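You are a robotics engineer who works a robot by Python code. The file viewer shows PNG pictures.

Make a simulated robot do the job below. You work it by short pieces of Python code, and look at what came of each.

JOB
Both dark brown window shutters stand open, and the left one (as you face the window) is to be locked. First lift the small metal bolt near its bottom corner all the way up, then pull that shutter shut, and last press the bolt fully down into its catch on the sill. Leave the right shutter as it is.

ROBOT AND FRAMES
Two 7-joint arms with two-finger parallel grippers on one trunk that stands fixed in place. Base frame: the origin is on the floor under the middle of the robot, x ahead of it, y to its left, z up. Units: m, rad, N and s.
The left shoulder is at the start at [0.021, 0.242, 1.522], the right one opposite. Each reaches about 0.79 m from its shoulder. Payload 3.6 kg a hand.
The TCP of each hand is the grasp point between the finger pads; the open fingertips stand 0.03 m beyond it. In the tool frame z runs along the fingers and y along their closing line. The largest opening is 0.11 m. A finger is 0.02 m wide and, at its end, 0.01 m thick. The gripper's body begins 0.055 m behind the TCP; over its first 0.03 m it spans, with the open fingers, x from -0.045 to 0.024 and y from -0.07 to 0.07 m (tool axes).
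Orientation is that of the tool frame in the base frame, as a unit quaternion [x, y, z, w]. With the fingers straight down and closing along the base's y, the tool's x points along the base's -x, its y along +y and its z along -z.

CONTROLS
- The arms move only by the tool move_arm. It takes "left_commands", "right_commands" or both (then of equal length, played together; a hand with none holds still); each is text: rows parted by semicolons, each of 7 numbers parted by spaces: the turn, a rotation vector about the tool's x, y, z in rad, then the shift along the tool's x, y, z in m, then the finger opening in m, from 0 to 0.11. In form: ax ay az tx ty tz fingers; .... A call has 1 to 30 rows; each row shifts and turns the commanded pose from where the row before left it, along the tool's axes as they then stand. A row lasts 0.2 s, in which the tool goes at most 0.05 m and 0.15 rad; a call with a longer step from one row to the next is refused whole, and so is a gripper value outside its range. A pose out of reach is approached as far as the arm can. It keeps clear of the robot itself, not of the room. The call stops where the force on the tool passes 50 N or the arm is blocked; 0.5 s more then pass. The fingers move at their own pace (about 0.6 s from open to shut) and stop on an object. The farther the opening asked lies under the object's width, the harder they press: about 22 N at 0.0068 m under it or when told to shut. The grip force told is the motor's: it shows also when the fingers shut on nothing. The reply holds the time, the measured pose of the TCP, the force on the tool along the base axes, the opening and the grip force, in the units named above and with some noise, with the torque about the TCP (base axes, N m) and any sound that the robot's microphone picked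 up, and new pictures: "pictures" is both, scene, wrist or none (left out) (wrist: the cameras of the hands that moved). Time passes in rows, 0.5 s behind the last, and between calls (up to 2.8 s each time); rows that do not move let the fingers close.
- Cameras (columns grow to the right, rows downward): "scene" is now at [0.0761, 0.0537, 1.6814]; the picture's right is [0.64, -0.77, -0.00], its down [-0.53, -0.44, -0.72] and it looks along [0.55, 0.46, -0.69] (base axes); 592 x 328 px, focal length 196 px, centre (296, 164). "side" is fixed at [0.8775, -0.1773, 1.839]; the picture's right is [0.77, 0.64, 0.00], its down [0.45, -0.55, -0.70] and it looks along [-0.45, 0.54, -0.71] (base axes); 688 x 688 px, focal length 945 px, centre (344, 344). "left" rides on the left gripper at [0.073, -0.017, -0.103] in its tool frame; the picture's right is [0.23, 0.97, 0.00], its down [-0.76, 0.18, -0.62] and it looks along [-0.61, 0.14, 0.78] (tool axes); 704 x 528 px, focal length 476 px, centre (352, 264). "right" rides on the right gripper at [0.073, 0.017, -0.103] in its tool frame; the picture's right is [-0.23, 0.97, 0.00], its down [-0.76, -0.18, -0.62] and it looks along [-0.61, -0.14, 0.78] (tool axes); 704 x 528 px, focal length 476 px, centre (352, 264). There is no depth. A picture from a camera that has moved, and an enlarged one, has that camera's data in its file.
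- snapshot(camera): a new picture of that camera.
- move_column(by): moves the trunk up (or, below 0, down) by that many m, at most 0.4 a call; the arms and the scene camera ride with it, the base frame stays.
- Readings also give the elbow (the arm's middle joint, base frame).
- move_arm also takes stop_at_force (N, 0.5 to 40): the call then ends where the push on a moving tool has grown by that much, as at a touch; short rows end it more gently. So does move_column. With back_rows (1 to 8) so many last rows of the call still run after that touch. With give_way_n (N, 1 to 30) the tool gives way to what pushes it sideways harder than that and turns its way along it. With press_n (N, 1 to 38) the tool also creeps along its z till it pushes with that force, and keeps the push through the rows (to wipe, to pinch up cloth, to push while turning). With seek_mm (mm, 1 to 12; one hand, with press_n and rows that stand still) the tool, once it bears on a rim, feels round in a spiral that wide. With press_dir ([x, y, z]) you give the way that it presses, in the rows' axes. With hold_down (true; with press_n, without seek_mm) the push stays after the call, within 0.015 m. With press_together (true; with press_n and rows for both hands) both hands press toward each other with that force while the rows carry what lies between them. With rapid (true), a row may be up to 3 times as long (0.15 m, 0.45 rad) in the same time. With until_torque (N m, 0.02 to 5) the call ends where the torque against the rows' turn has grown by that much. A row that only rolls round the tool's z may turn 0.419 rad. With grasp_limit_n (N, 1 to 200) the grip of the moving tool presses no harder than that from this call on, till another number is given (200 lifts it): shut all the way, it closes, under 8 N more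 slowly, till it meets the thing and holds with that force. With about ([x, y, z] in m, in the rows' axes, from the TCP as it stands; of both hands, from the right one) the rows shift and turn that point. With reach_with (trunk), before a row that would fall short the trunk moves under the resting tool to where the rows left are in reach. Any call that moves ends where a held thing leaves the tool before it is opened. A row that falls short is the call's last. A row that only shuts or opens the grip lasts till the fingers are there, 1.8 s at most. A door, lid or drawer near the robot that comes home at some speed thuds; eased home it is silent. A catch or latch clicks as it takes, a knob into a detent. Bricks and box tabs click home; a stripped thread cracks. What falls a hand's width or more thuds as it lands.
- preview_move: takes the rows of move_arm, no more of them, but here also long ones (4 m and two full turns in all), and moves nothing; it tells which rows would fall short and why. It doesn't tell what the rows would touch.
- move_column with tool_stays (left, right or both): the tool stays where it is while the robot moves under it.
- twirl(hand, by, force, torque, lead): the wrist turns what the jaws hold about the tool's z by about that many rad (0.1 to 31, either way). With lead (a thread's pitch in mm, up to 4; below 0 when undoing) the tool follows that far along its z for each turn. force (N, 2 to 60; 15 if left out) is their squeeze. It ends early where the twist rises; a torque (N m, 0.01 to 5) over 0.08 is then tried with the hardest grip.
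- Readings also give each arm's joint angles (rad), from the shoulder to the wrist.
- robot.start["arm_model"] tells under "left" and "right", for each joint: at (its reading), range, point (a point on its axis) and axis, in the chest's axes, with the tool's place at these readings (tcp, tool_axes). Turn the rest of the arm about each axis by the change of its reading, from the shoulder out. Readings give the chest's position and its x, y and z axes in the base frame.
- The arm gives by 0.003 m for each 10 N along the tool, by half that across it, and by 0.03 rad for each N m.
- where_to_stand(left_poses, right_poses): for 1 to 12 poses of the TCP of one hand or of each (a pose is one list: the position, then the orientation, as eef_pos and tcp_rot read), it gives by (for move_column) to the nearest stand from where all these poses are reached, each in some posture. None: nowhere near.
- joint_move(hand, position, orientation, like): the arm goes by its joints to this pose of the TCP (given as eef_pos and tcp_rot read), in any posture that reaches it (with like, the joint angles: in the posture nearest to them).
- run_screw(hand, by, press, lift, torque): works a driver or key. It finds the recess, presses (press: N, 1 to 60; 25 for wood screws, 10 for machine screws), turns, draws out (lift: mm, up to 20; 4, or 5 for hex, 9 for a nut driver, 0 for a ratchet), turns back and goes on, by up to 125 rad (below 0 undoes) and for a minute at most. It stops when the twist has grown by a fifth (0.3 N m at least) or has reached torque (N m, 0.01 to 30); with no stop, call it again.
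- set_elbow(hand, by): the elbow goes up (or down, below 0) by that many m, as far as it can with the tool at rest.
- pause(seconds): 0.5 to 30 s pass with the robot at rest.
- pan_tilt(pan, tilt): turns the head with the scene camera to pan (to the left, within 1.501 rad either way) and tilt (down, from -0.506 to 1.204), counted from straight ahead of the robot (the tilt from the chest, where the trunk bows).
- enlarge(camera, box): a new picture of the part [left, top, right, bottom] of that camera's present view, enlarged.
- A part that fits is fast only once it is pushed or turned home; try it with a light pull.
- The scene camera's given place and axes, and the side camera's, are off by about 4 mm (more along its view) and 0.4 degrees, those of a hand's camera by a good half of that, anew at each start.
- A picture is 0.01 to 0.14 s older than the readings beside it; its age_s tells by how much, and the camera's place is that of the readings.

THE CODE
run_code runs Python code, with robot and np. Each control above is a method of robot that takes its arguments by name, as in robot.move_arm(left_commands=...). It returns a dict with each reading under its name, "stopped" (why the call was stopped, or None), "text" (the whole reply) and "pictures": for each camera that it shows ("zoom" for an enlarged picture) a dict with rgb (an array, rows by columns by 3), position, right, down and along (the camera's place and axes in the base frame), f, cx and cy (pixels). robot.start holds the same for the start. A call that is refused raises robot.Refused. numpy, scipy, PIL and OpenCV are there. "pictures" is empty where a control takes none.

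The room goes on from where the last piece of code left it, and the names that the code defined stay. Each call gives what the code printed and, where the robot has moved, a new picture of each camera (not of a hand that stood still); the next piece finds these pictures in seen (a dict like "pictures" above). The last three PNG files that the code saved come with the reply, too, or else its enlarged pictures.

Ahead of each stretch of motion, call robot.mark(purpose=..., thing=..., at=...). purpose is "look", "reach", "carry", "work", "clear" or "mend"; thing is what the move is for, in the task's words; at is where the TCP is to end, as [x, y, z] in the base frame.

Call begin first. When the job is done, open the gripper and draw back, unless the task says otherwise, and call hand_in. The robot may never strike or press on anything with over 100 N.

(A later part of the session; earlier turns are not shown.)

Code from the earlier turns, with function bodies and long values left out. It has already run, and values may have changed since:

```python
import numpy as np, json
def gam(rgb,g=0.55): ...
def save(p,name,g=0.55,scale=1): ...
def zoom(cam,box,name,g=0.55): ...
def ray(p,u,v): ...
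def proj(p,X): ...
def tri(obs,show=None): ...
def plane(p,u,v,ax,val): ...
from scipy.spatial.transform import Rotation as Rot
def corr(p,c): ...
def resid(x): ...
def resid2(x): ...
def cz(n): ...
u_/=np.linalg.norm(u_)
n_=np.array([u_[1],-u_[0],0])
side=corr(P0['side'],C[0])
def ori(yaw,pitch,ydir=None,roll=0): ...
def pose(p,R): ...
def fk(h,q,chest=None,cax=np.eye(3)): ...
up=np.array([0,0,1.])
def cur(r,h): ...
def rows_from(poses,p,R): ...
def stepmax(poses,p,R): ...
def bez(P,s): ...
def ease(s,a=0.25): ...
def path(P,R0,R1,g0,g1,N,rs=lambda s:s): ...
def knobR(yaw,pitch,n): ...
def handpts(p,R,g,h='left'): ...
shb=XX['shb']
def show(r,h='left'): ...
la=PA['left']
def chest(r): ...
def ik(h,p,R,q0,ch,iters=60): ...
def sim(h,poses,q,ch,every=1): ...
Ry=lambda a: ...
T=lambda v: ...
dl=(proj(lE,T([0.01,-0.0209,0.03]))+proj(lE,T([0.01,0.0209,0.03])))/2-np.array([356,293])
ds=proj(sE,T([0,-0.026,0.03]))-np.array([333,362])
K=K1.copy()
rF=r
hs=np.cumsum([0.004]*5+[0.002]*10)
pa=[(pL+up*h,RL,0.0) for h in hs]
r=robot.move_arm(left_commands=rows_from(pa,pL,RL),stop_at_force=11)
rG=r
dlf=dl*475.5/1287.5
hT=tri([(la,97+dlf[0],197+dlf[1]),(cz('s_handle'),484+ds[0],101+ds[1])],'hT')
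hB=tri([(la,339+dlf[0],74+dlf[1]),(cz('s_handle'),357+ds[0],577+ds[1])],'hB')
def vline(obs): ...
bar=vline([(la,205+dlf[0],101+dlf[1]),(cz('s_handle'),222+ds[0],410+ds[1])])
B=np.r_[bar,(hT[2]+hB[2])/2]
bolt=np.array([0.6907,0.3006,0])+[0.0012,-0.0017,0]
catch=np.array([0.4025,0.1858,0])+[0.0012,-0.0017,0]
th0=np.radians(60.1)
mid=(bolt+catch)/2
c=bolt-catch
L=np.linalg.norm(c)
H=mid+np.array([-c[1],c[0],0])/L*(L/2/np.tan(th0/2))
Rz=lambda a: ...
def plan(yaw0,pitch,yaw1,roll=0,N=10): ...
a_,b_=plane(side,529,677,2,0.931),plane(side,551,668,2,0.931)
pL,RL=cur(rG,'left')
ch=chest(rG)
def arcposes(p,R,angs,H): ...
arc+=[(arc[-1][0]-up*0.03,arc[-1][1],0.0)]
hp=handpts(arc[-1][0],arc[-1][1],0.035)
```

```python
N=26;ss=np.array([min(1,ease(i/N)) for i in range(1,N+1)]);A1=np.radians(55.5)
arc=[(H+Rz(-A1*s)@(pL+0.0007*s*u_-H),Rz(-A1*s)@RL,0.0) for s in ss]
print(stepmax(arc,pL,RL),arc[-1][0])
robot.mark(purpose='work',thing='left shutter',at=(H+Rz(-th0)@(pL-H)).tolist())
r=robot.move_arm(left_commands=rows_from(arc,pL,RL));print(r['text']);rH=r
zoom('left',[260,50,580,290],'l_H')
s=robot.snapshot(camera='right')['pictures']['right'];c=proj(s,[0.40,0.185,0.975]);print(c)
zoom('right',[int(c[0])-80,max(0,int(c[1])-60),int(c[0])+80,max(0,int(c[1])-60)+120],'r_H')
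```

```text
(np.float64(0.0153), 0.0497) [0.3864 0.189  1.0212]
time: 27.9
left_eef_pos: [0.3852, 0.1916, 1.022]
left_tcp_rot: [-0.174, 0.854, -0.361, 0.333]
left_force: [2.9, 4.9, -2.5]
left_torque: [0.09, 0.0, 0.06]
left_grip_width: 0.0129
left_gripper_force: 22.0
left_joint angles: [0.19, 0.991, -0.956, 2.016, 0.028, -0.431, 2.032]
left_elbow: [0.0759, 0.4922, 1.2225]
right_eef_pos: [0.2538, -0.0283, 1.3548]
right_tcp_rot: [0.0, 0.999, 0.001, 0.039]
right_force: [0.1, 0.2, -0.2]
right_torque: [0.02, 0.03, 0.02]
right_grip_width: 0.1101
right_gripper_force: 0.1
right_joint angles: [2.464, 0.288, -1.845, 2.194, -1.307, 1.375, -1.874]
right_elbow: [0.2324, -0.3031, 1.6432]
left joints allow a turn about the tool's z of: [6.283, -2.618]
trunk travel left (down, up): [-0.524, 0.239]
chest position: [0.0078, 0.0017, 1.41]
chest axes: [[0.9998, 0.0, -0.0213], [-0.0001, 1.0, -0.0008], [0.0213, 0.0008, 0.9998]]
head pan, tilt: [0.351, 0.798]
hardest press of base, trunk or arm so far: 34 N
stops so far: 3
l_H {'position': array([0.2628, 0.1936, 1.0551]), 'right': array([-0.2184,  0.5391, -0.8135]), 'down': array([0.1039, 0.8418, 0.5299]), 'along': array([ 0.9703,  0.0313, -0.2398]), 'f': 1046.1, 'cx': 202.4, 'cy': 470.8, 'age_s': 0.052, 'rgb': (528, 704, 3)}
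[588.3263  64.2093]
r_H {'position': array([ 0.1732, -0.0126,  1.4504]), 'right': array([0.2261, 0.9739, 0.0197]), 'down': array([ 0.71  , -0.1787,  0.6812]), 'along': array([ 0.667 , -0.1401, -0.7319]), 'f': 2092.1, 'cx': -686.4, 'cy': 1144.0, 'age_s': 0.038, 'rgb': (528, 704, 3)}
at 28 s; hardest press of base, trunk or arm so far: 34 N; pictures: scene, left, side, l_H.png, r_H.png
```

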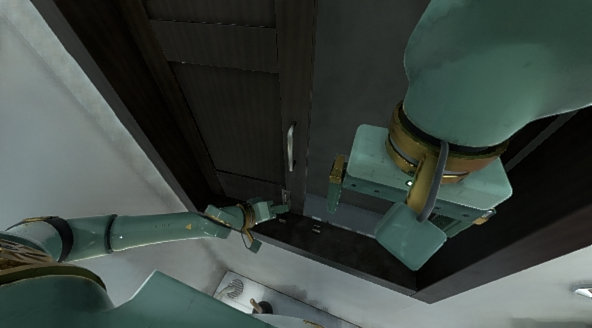

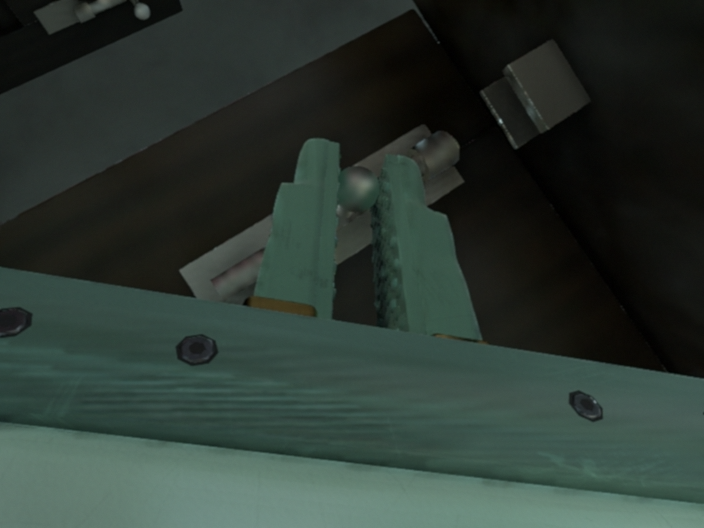

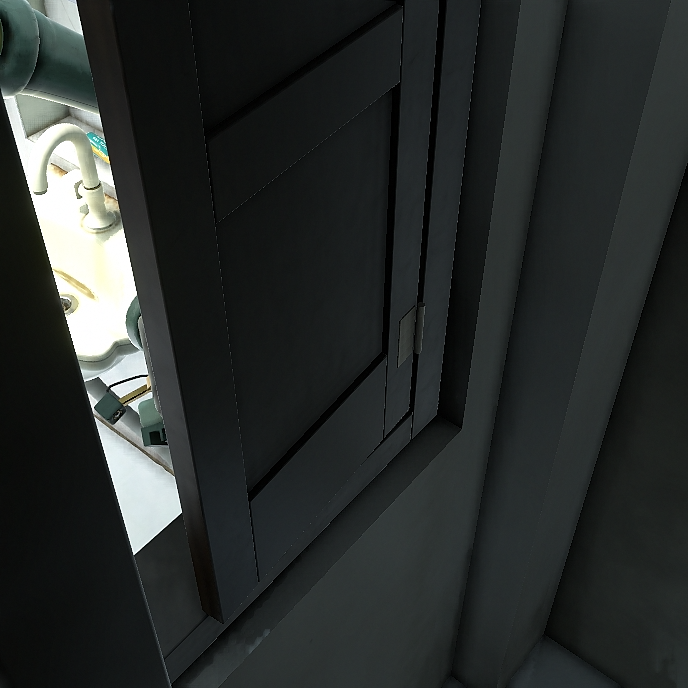

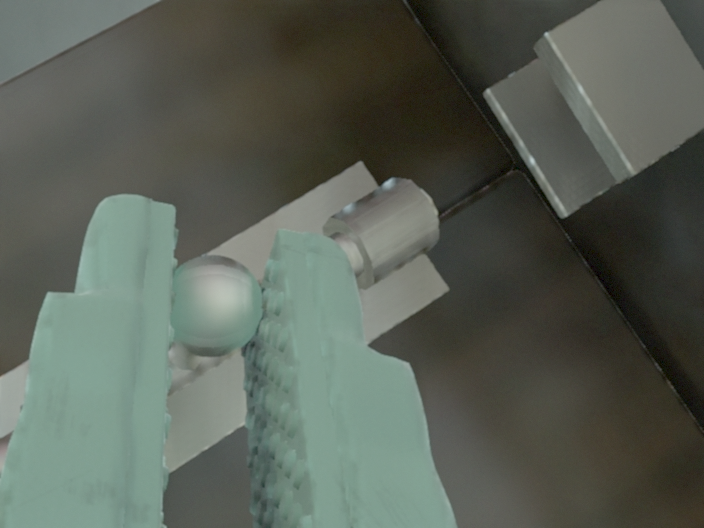

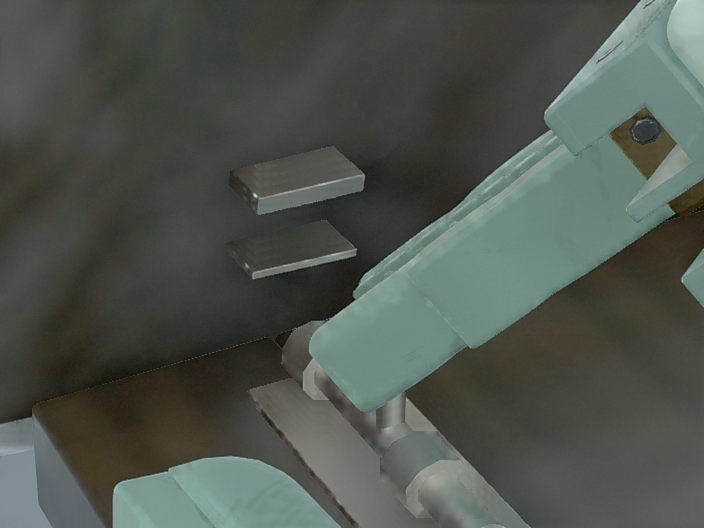

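```python
pL,RL=cur(rH,'left')
ds_=np.cumsum([0.003,0.004,0.004,0.004,0.003,0.002,0.002,0.0015,0.0015,0.0015,0.0015,0.0015,0.0015])
rad=np.linalg.norm((pL-H)[:2])
arc=[(H+Rz(-d/rad)@(pL-H)+np.array([0,0.002,0])*min(1,d/0.012),Rz(-d/rad)@RL,0.0) for d in ds_]
robot.mark(purpose='work',thing='left shutter',at=arc[7][0].tolist())
r=robot.move_arm(left_commands=rows_from(arc,pL,RL),stop_at_force=6);print(r['text']);rI=r
print(np.array(r['left_eef_pos'])-pL)
zoom('left',[260,50,580,290],'l_I')
zoom('right',[508,4,668,124],'r_I')
zoom('side',[150,380,458,688],'s_I')
```

```text
time: 30.5
left_eef_pos: [0.3648, 0.1986, 1.0215]
left_tcp_rot: [-0.141, 0.86, -0.375, 0.317]
left_force: [1.9, 1.7, -3.7]
left_torque: [0.07, 0.02, -0.06]
left_grip_width: 0.0129
left_gripper_force: 22.2
left_joint angles: [0.168, 1.063, -0.976, 2.04, 0.009, -0.321, 1.986]
left_elbow: [0.0683, 0.5012, 1.2445]
right_eef_pos: [0.2551, -0.0299, 1.3535]
right_tcp_rot: [0.0, 0.999, 0.002, 0.039]
right_force: [-0.4, 0.1, -0.4]
right_torque: [0.0, 0.05, -0.04]
right_grip_width: 0.1101
right_gripper_force: 0.1
right_joint angles: [2.464, 0.288, -1.845, 2.194, -1.307, 1.375, -1.874]
right_elbow: [0.2324, -0.3031, 1.6432]
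left joints allow a turn about the tool's z of: [6.283, -2.618]
trunk travel left (down, up): [-0.524, 0.239]
chest position: [0.0062, 0.0004, 1.411]
chest axes: [[0.9998, 0.0001, -0.0217], [-0.0001, 1.0, -0.0003], [0.0217, 0.0003, 0.9998]]
head pan, tilt: [0.351, 0.798]
hardest press of base, trunk or arm so far: 34 N
stops so far: 3
stopped in row 10 (left hand): the force on the tool changed by as much as was asked; the commanded pose now lies on the row's line, as far along as the tool got
[-0.0204  0.007  -0.0005]
l_I {'position': array([0.2428, 0.2079, 1.0552]), 'right': array([-0.1768,  0.5522, -0.8147]), 'down': array([0.1732, 0.8323, 0.5266]), 'along': array([ 0.9689, -0.048 , -0.2428]), 'f': 1046.1, 'cx': 202.4, 'cy': 470.8, 'age_s': 0.023, 'rgb': (528, 704, 3)}
r_I {'position': array([ 0.1729, -0.0126,  1.4503]), 'right': array([0.2267, 0.9737, 0.0208]), 'down': array([ 0.7104, -0.18  ,  0.6803]), 'along': array([ 0.6663, -0.1394, -0.7325]), 'f': 2092.1, 'cx': -686.4, 'cy': 1144.0, 'age_s': 0.043, 'rgb': (528, 704, 3)}
s_I {'position': array([ 0.8775, -0.1773,  1.839 ]), 'right': array([0.7719, 0.6358, 0.    ]), 'down': array([ 0.4509, -0.5474, -0.705 ]), 'along': array([-0.4482,  0.5441, -0.7092]), 'f': 2111.2, 'cx': 433.4, 'cy': -80.4, 'age_s': 0.08, 'rgb': (688, 688, 3)}
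at 30 s; hardest press of base, trunk or arm so far: 34 N; pictures: scene, left, side, l_I.png, r_I.png, s_I.png
```

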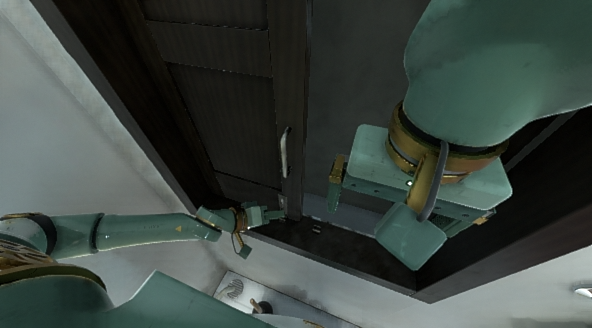

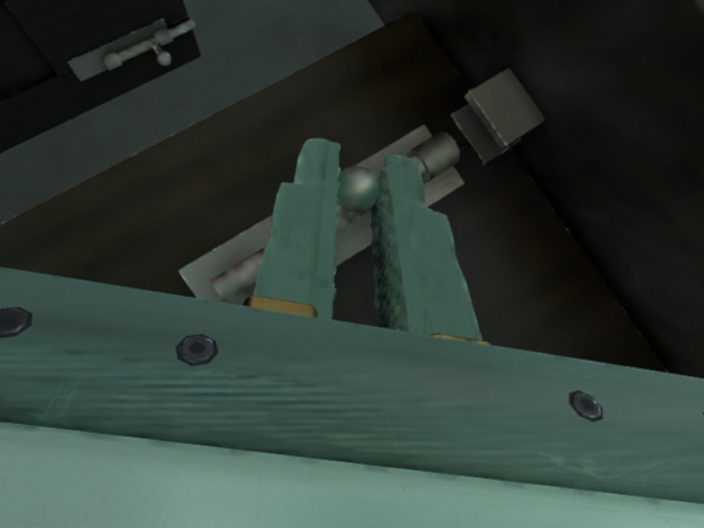

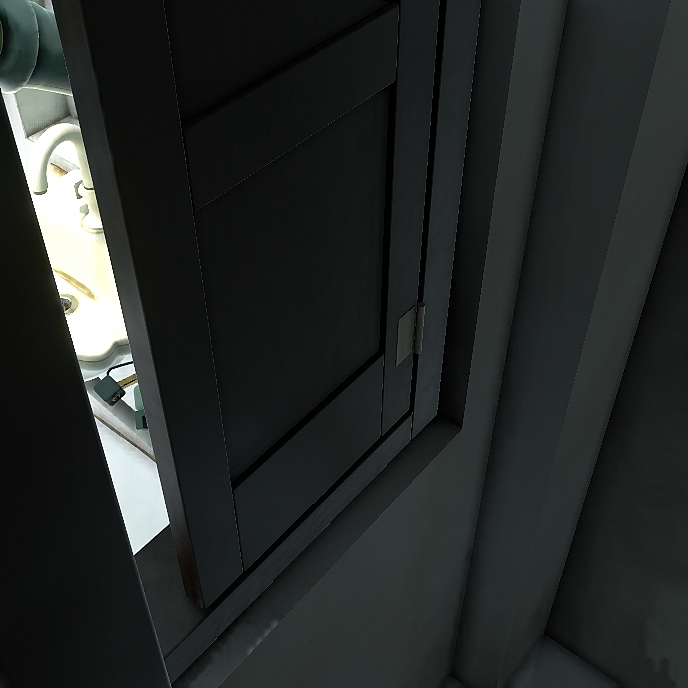

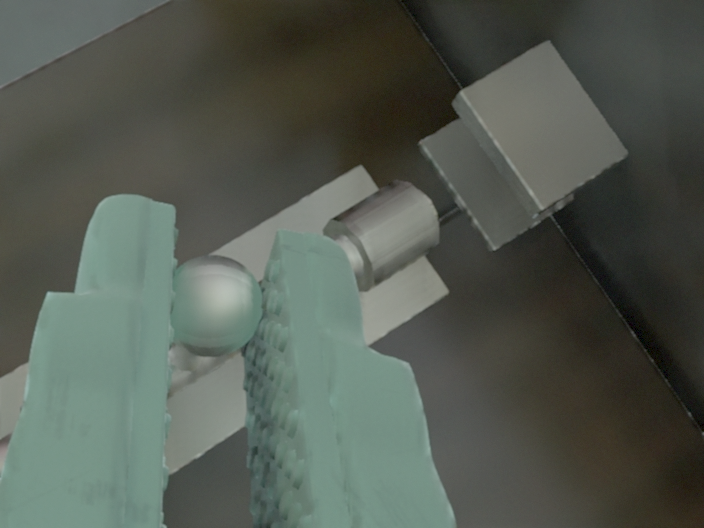

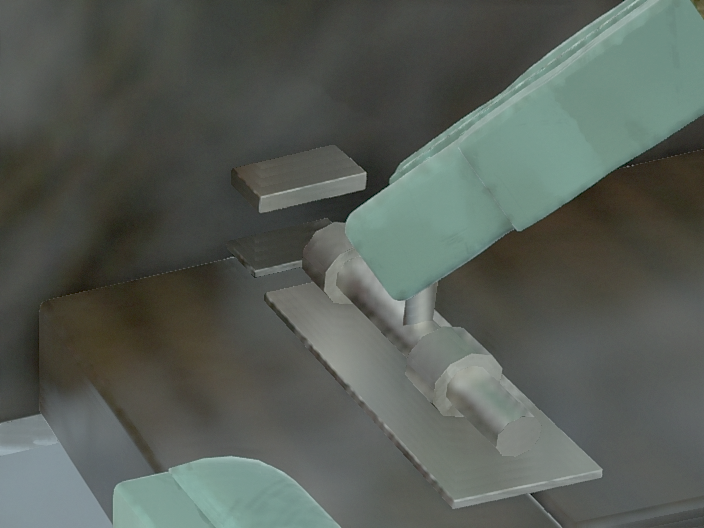

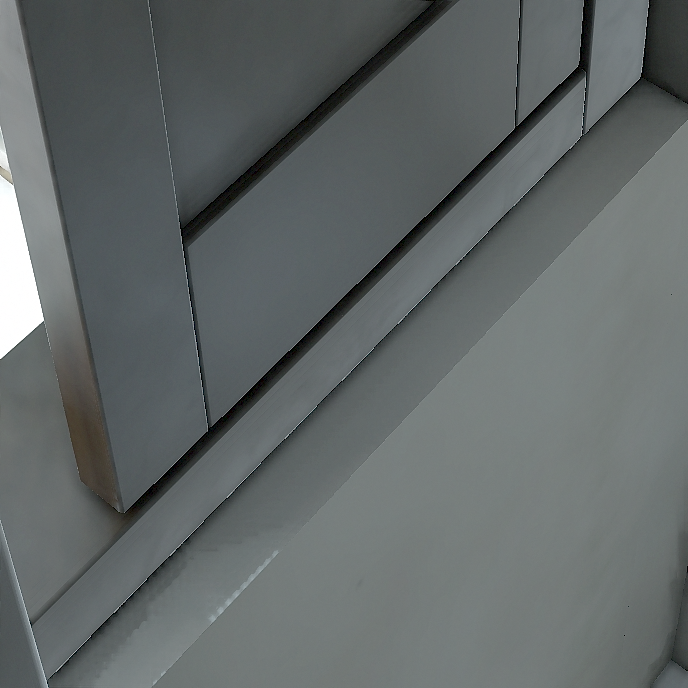

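```python
pL,RL=cur(rI,'left')
hs=np.cumsum([0.004]*5+[0.003]+[0.002]*7)
pa=[(pL-up*h,RL,0.0) for h in hs]
robot.mark(purpose='work',thing='bolt of the left shutter',at=(pL-up*0.029).tolist())
r=robot.move_arm(left_commands=rows_from(pa,pL,RL),stop_at_force=13);show(r);print(r['text'][-330:]);rJ=r
print('down',np.array(r['left_eef_pos'])-pL)
zoom('left',[260,50,580,290],'l_J')
zoom('right',[508,4,668,124],'r_J')
zoom('scene',[255,180,315,235],'c_J')
```

```text
stopped: stopped in row 13 (left hand): the force on the tool changed by as much as was asked; the commanded pose now lies on the row's line, as far along as the tool got | t 33.5
  left_eef_pos [0.3637, 0.1972, 0.9941]
  left_tcp_rot [-0.137, 0.858, -0.378, 0.319]
  left_force [0.9, 0.7, -1.2]
  left_torque [0.03, -0.04, 0.0]
  left_grip_width 0.0129
  left_gripper_force 21.9
  left_joint angles [0.113, 0.995, -0.939, 1.937, -0.059, -0.237, 1.944]
  left_elbow [0.06, 0.4919, 1.2225]
  left joints allow a turn about the tool's z of [6.283, -2.618]
  chest position [0.008, -0.0002, 1.4102]
  chest axes [[0.9998, 0.0, -0.0213], [0.0, 1.0, -0.0004], [0.0213, 0.0004, 0.9998]]
 [[0.9998, 0.0, -0.0213], [0.0, 1.0, -0.0004], [0.0213, 0.0004, 0.9998]]
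head pan, tilt: [0.351, 0.798]
hardest press of base, trunk or arm so far: 34 N
stops so far: 3
stopped in row 13 (left hand): the force on the tool changed by as much as was asked; the commanded pose now lies on the row's line, as far along as the tool got
down [-0.0011 -0.0014 -0.0274]
l_J {'position': array([0.2414, 0.2107, 1.0269]), 'right': array([-0.1655,  0.5509, -0.818 ]), 'down': array([0.1748, 0.8327, 0.5253]), 'along': array([ 0.9706, -0.0561, -0.2341]), 'f': 1046.1, 'cx': 202.4, 'cy': 470.8, 'age_s': 0.04, 'rgb': (528, 704, 3)}
r_J {'position': array([ 0.1721, -0.0123,  1.4513]), 'right': array([0.2279, 0.9735, 0.0194]), 'down': array([ 0.7116, -0.1801,  0.6791]), 'along': array([ 0.6645, -0.1409, -0.7338]), 'f': 2092.1, 'cx': -686.4, 'cy': 1144.0, 'age_s': 0.026, 'rgb': (528, 704, 3)}
c_J {'position': array([0.0969, 0.0285, 1.5673]), 'right': array([ 0.343 , -0.9393,  0.0002]), 'down': array([-0.6727, -0.2458, -0.6979]), 'along': array([ 0.6556,  0.2392, -0.7162]), 'f': 1166.5, 'cx': 361.6, 'cy': -95.4, 'age_s': 0.036, 'rgb': (328, 592, 3)}
at 33 s; hardest press of base, trunk or arm so far: 34 N; pictures: scene, left, side, l_J.png, r_J.png, c_J.png
```

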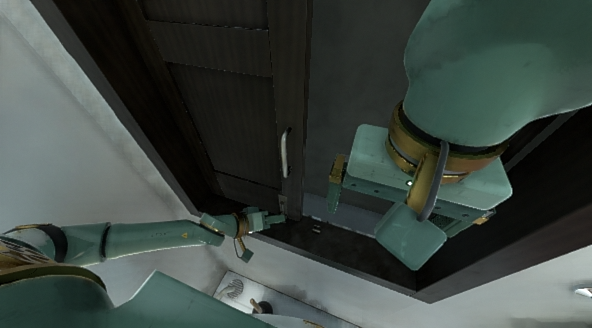

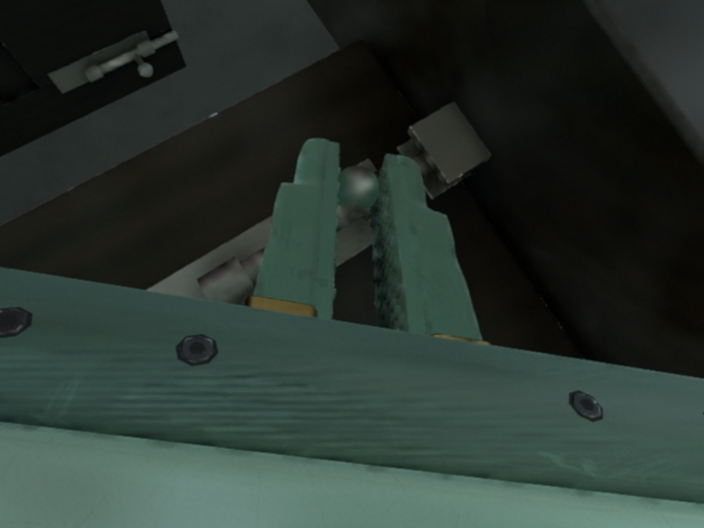

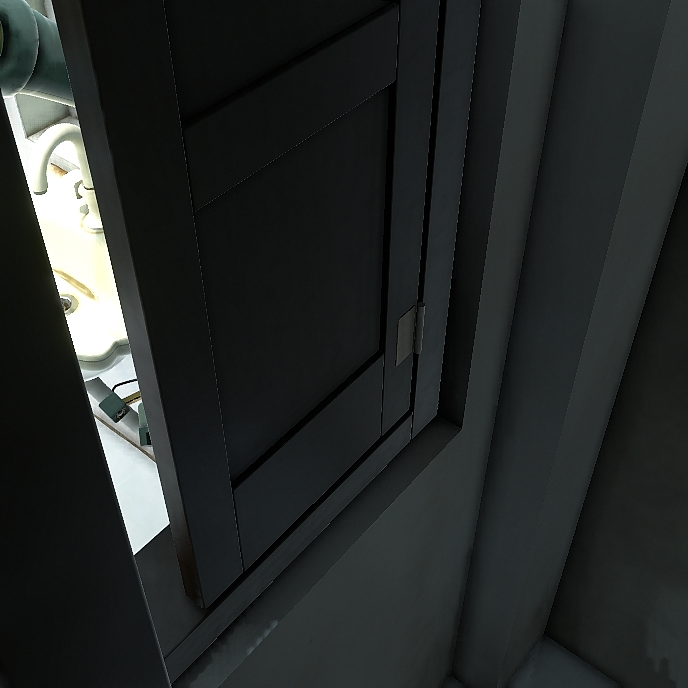

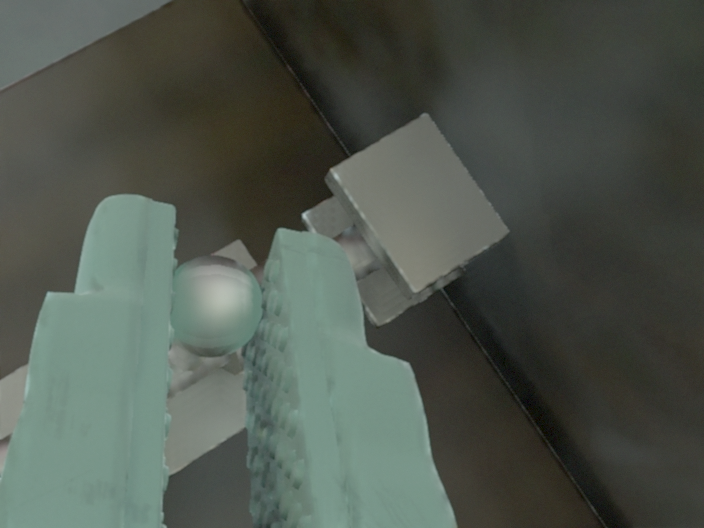

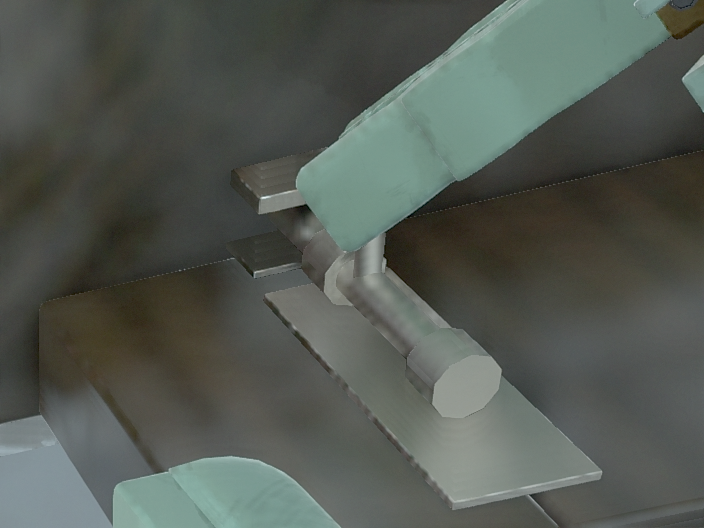

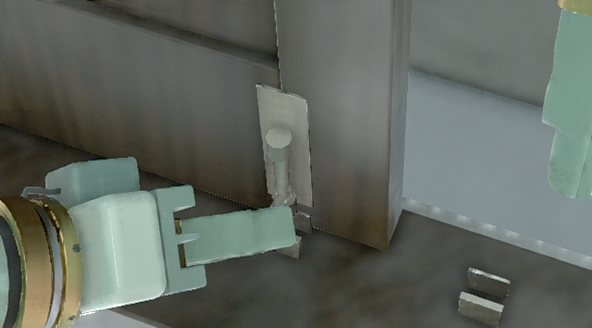

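```python
pL,RL=cur(rJ,'left');ch=chest(rJ)
e=pL-0.075*RL[:,2]+np.array([-0.012,-0.015,0.0])
pa=[(pL,RL,0.032),(pL,RL,0.032)]+path([pL,pL-0.04*RL[:,2],e],RL,RL,0.032,0.06,6)
q=sim('left',pa,rJ['left_joint angles'],ch,3);el=fk('left',q,*ch)[2][3]
pv=robot.preview_move(left_commands=rows_from(pa,pL,RL))['text'];print(pv,min(handpts(*x)[:,2].min() for x in pa))
assert pv.startswith('every') and el[1]<0.54 and el[0]>-0.01
robot.mark(purpose='clear',thing='bolt of the left shutter',at=e.tolist())
r=robot.move_arm(left_commands=rows_from(pa,pL,RL));print(r['text']);rK=r
zoom('left',[220,10,500,220],'l_K')
zoom('right',[508,4,668,124],'r_K')
s=robot.snapshot(camera='right')['pictures']['right'];save(s,'r_full.png')
```

```text
[0.3637 0.1972 0.9941] [ 0.11  1.   -0.94  1.94 -0.06 -0.24  1.94] 0.0 elbow [0.062 0.49  1.223] wrist [0.24  0.304 1.091]
[0.3486 0.2083 1.0052] [ 0.03  1.05 -0.87  2.   -0.08 -0.23  1.96] 0.0 elbow [0.048 0.501 1.236] wrist [0.225 0.315 1.102]
[0.308  0.2235 1.0297] [-0.25  1.14 -0.65  2.16 -0.18 -0.23  2.03] 0.0 elbow [0.011 0.517 1.263] wrist [0.184 0.33  1.127]
[0.3029 0.2243 1.0324] [-0.29  1.15 -0.62  2.17 -0.19 -0.24  2.04] 0.0002 elbow [0.006 0.519 1.266] wrist [0.179 0.331 1.129]
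every row is in reach 0.9551992198707855
time: 35.9
left_eef_pos: [0.3029, 0.2239, 1.0321]
left_tcp_rot: [-0.137, 0.86, -0.375, 0.317]
left_force: [-0.2, 0.6, 0.0]
left_torque: [-0.02, 0.0, -0.02]
left_grip_width: 0.0609
left_gripper_force: 0.1
left_joint angles: [-0.284, 1.15, -0.63, 2.18, -0.176, -0.25, 2.028]
left_elbow: [0.0072, 0.5191, 1.2654]
right_eef_pos: [0.2533, -0.0308, 1.3536]
right_tcp_rot: [0.0, 0.999, 0.002, 0.039]
right_force: [0.3, -0.5, -0.1]
right_torque: [0.03, 0.0, 0.01]
right_grip_width: 0.1101
right_gripper_force: 0.1
right_joint angles: [2.464, 0.288, -1.845, 2.192, -1.307, 1.375, -1.874]
right_elbow: [0.2324, -0.3031, 1.6432]
left joints allow a turn about the tool's z of: [6.283, -2.618]
trunk travel left (down, up): [-0.524, 0.239]
chest position: [0.0077, -0.0005, 1.4102]
chest axes: [[0.9998, 0.0, -0.021], [0.0, 1.0, -0.0002], [0.021, 0.0002, 0.9998]]
head pan, tilt: [0.351, 0.798]
hardest press of base, trunk or arm so far: 34 N
stops so far: 3
l_K {'position': array([0.18  , 0.2351, 1.0656]), 'right': array([-0.1708,  0.5534, -0.8152]), 'down': array([0.1744, 0.8313, 0.5279]), 'along': array([ 0.9697, -0.0519, -0.2385]), 'f': 1195.5, 'cx': 331.9, 'cy': 638.6, 'age_s': 0.045, 'rgb': (528, 704, 3)}
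r_K {'position': array([ 0.1719, -0.0126,  1.4513]), 'right': array([0.2278, 0.9735, 0.0197]), 'down': array([ 0.7115, -0.1803,  0.6792]), 'along': array([ 0.6647, -0.1407, -0.7338]), 'f': 2092.1, 'cx': -686.4, 'cy': 1144.0, 'age_s': 0.031, 'rgb': (528, 704, 3)}
at 36 s; hardest press of base, trunk or arm so far: 34 N; pictures: scene, left, side, l_K.png, r_K.png, r_full.png
```

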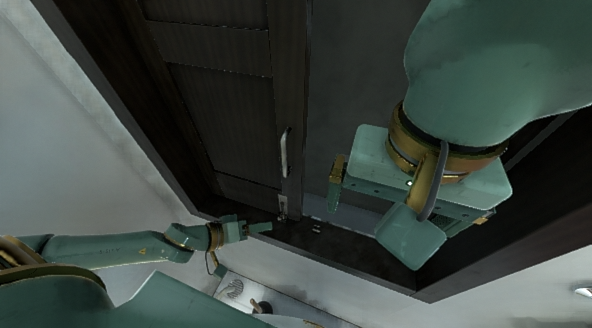

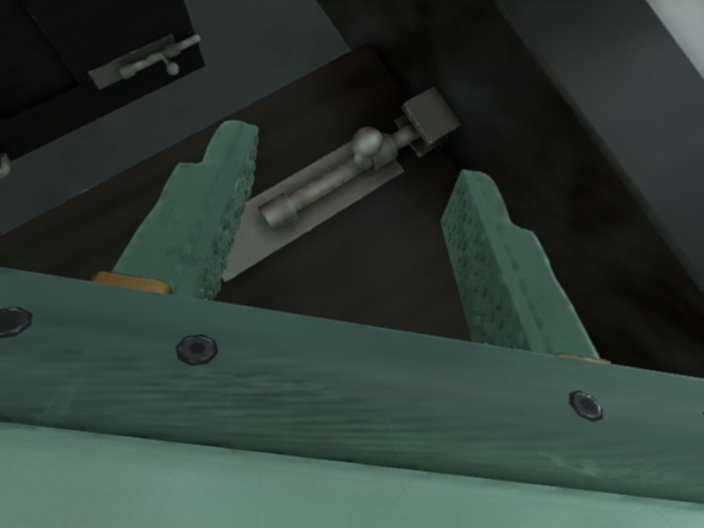

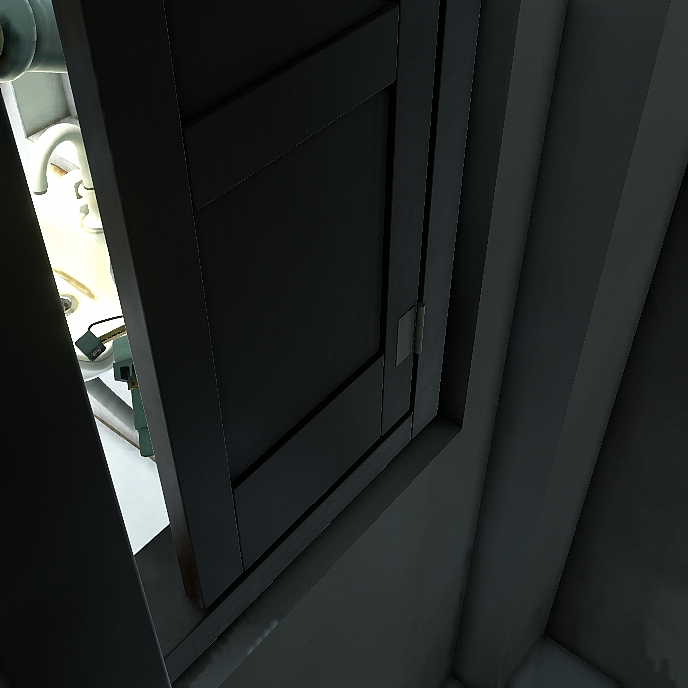

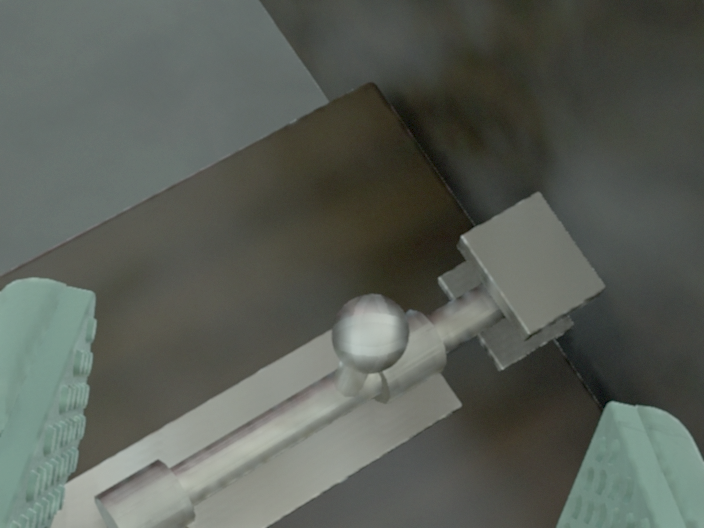

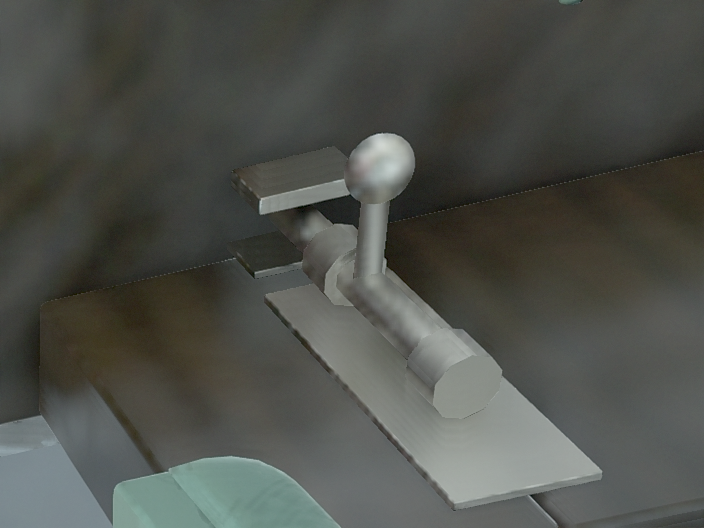

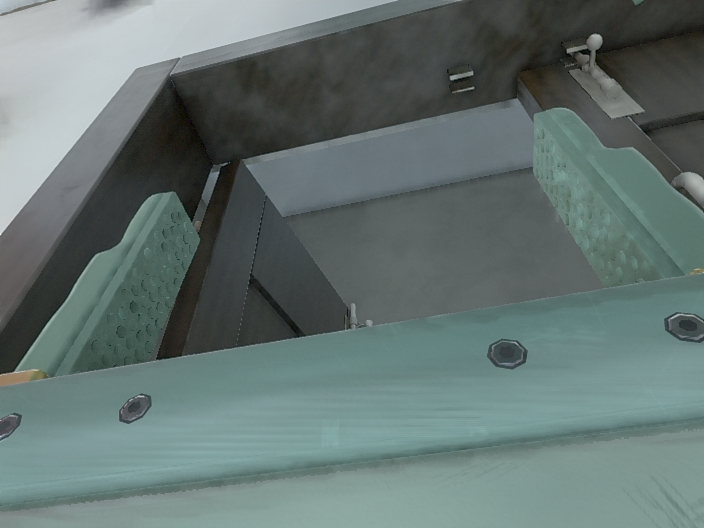

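Request:
hand_in()

```text
Handed in.
```

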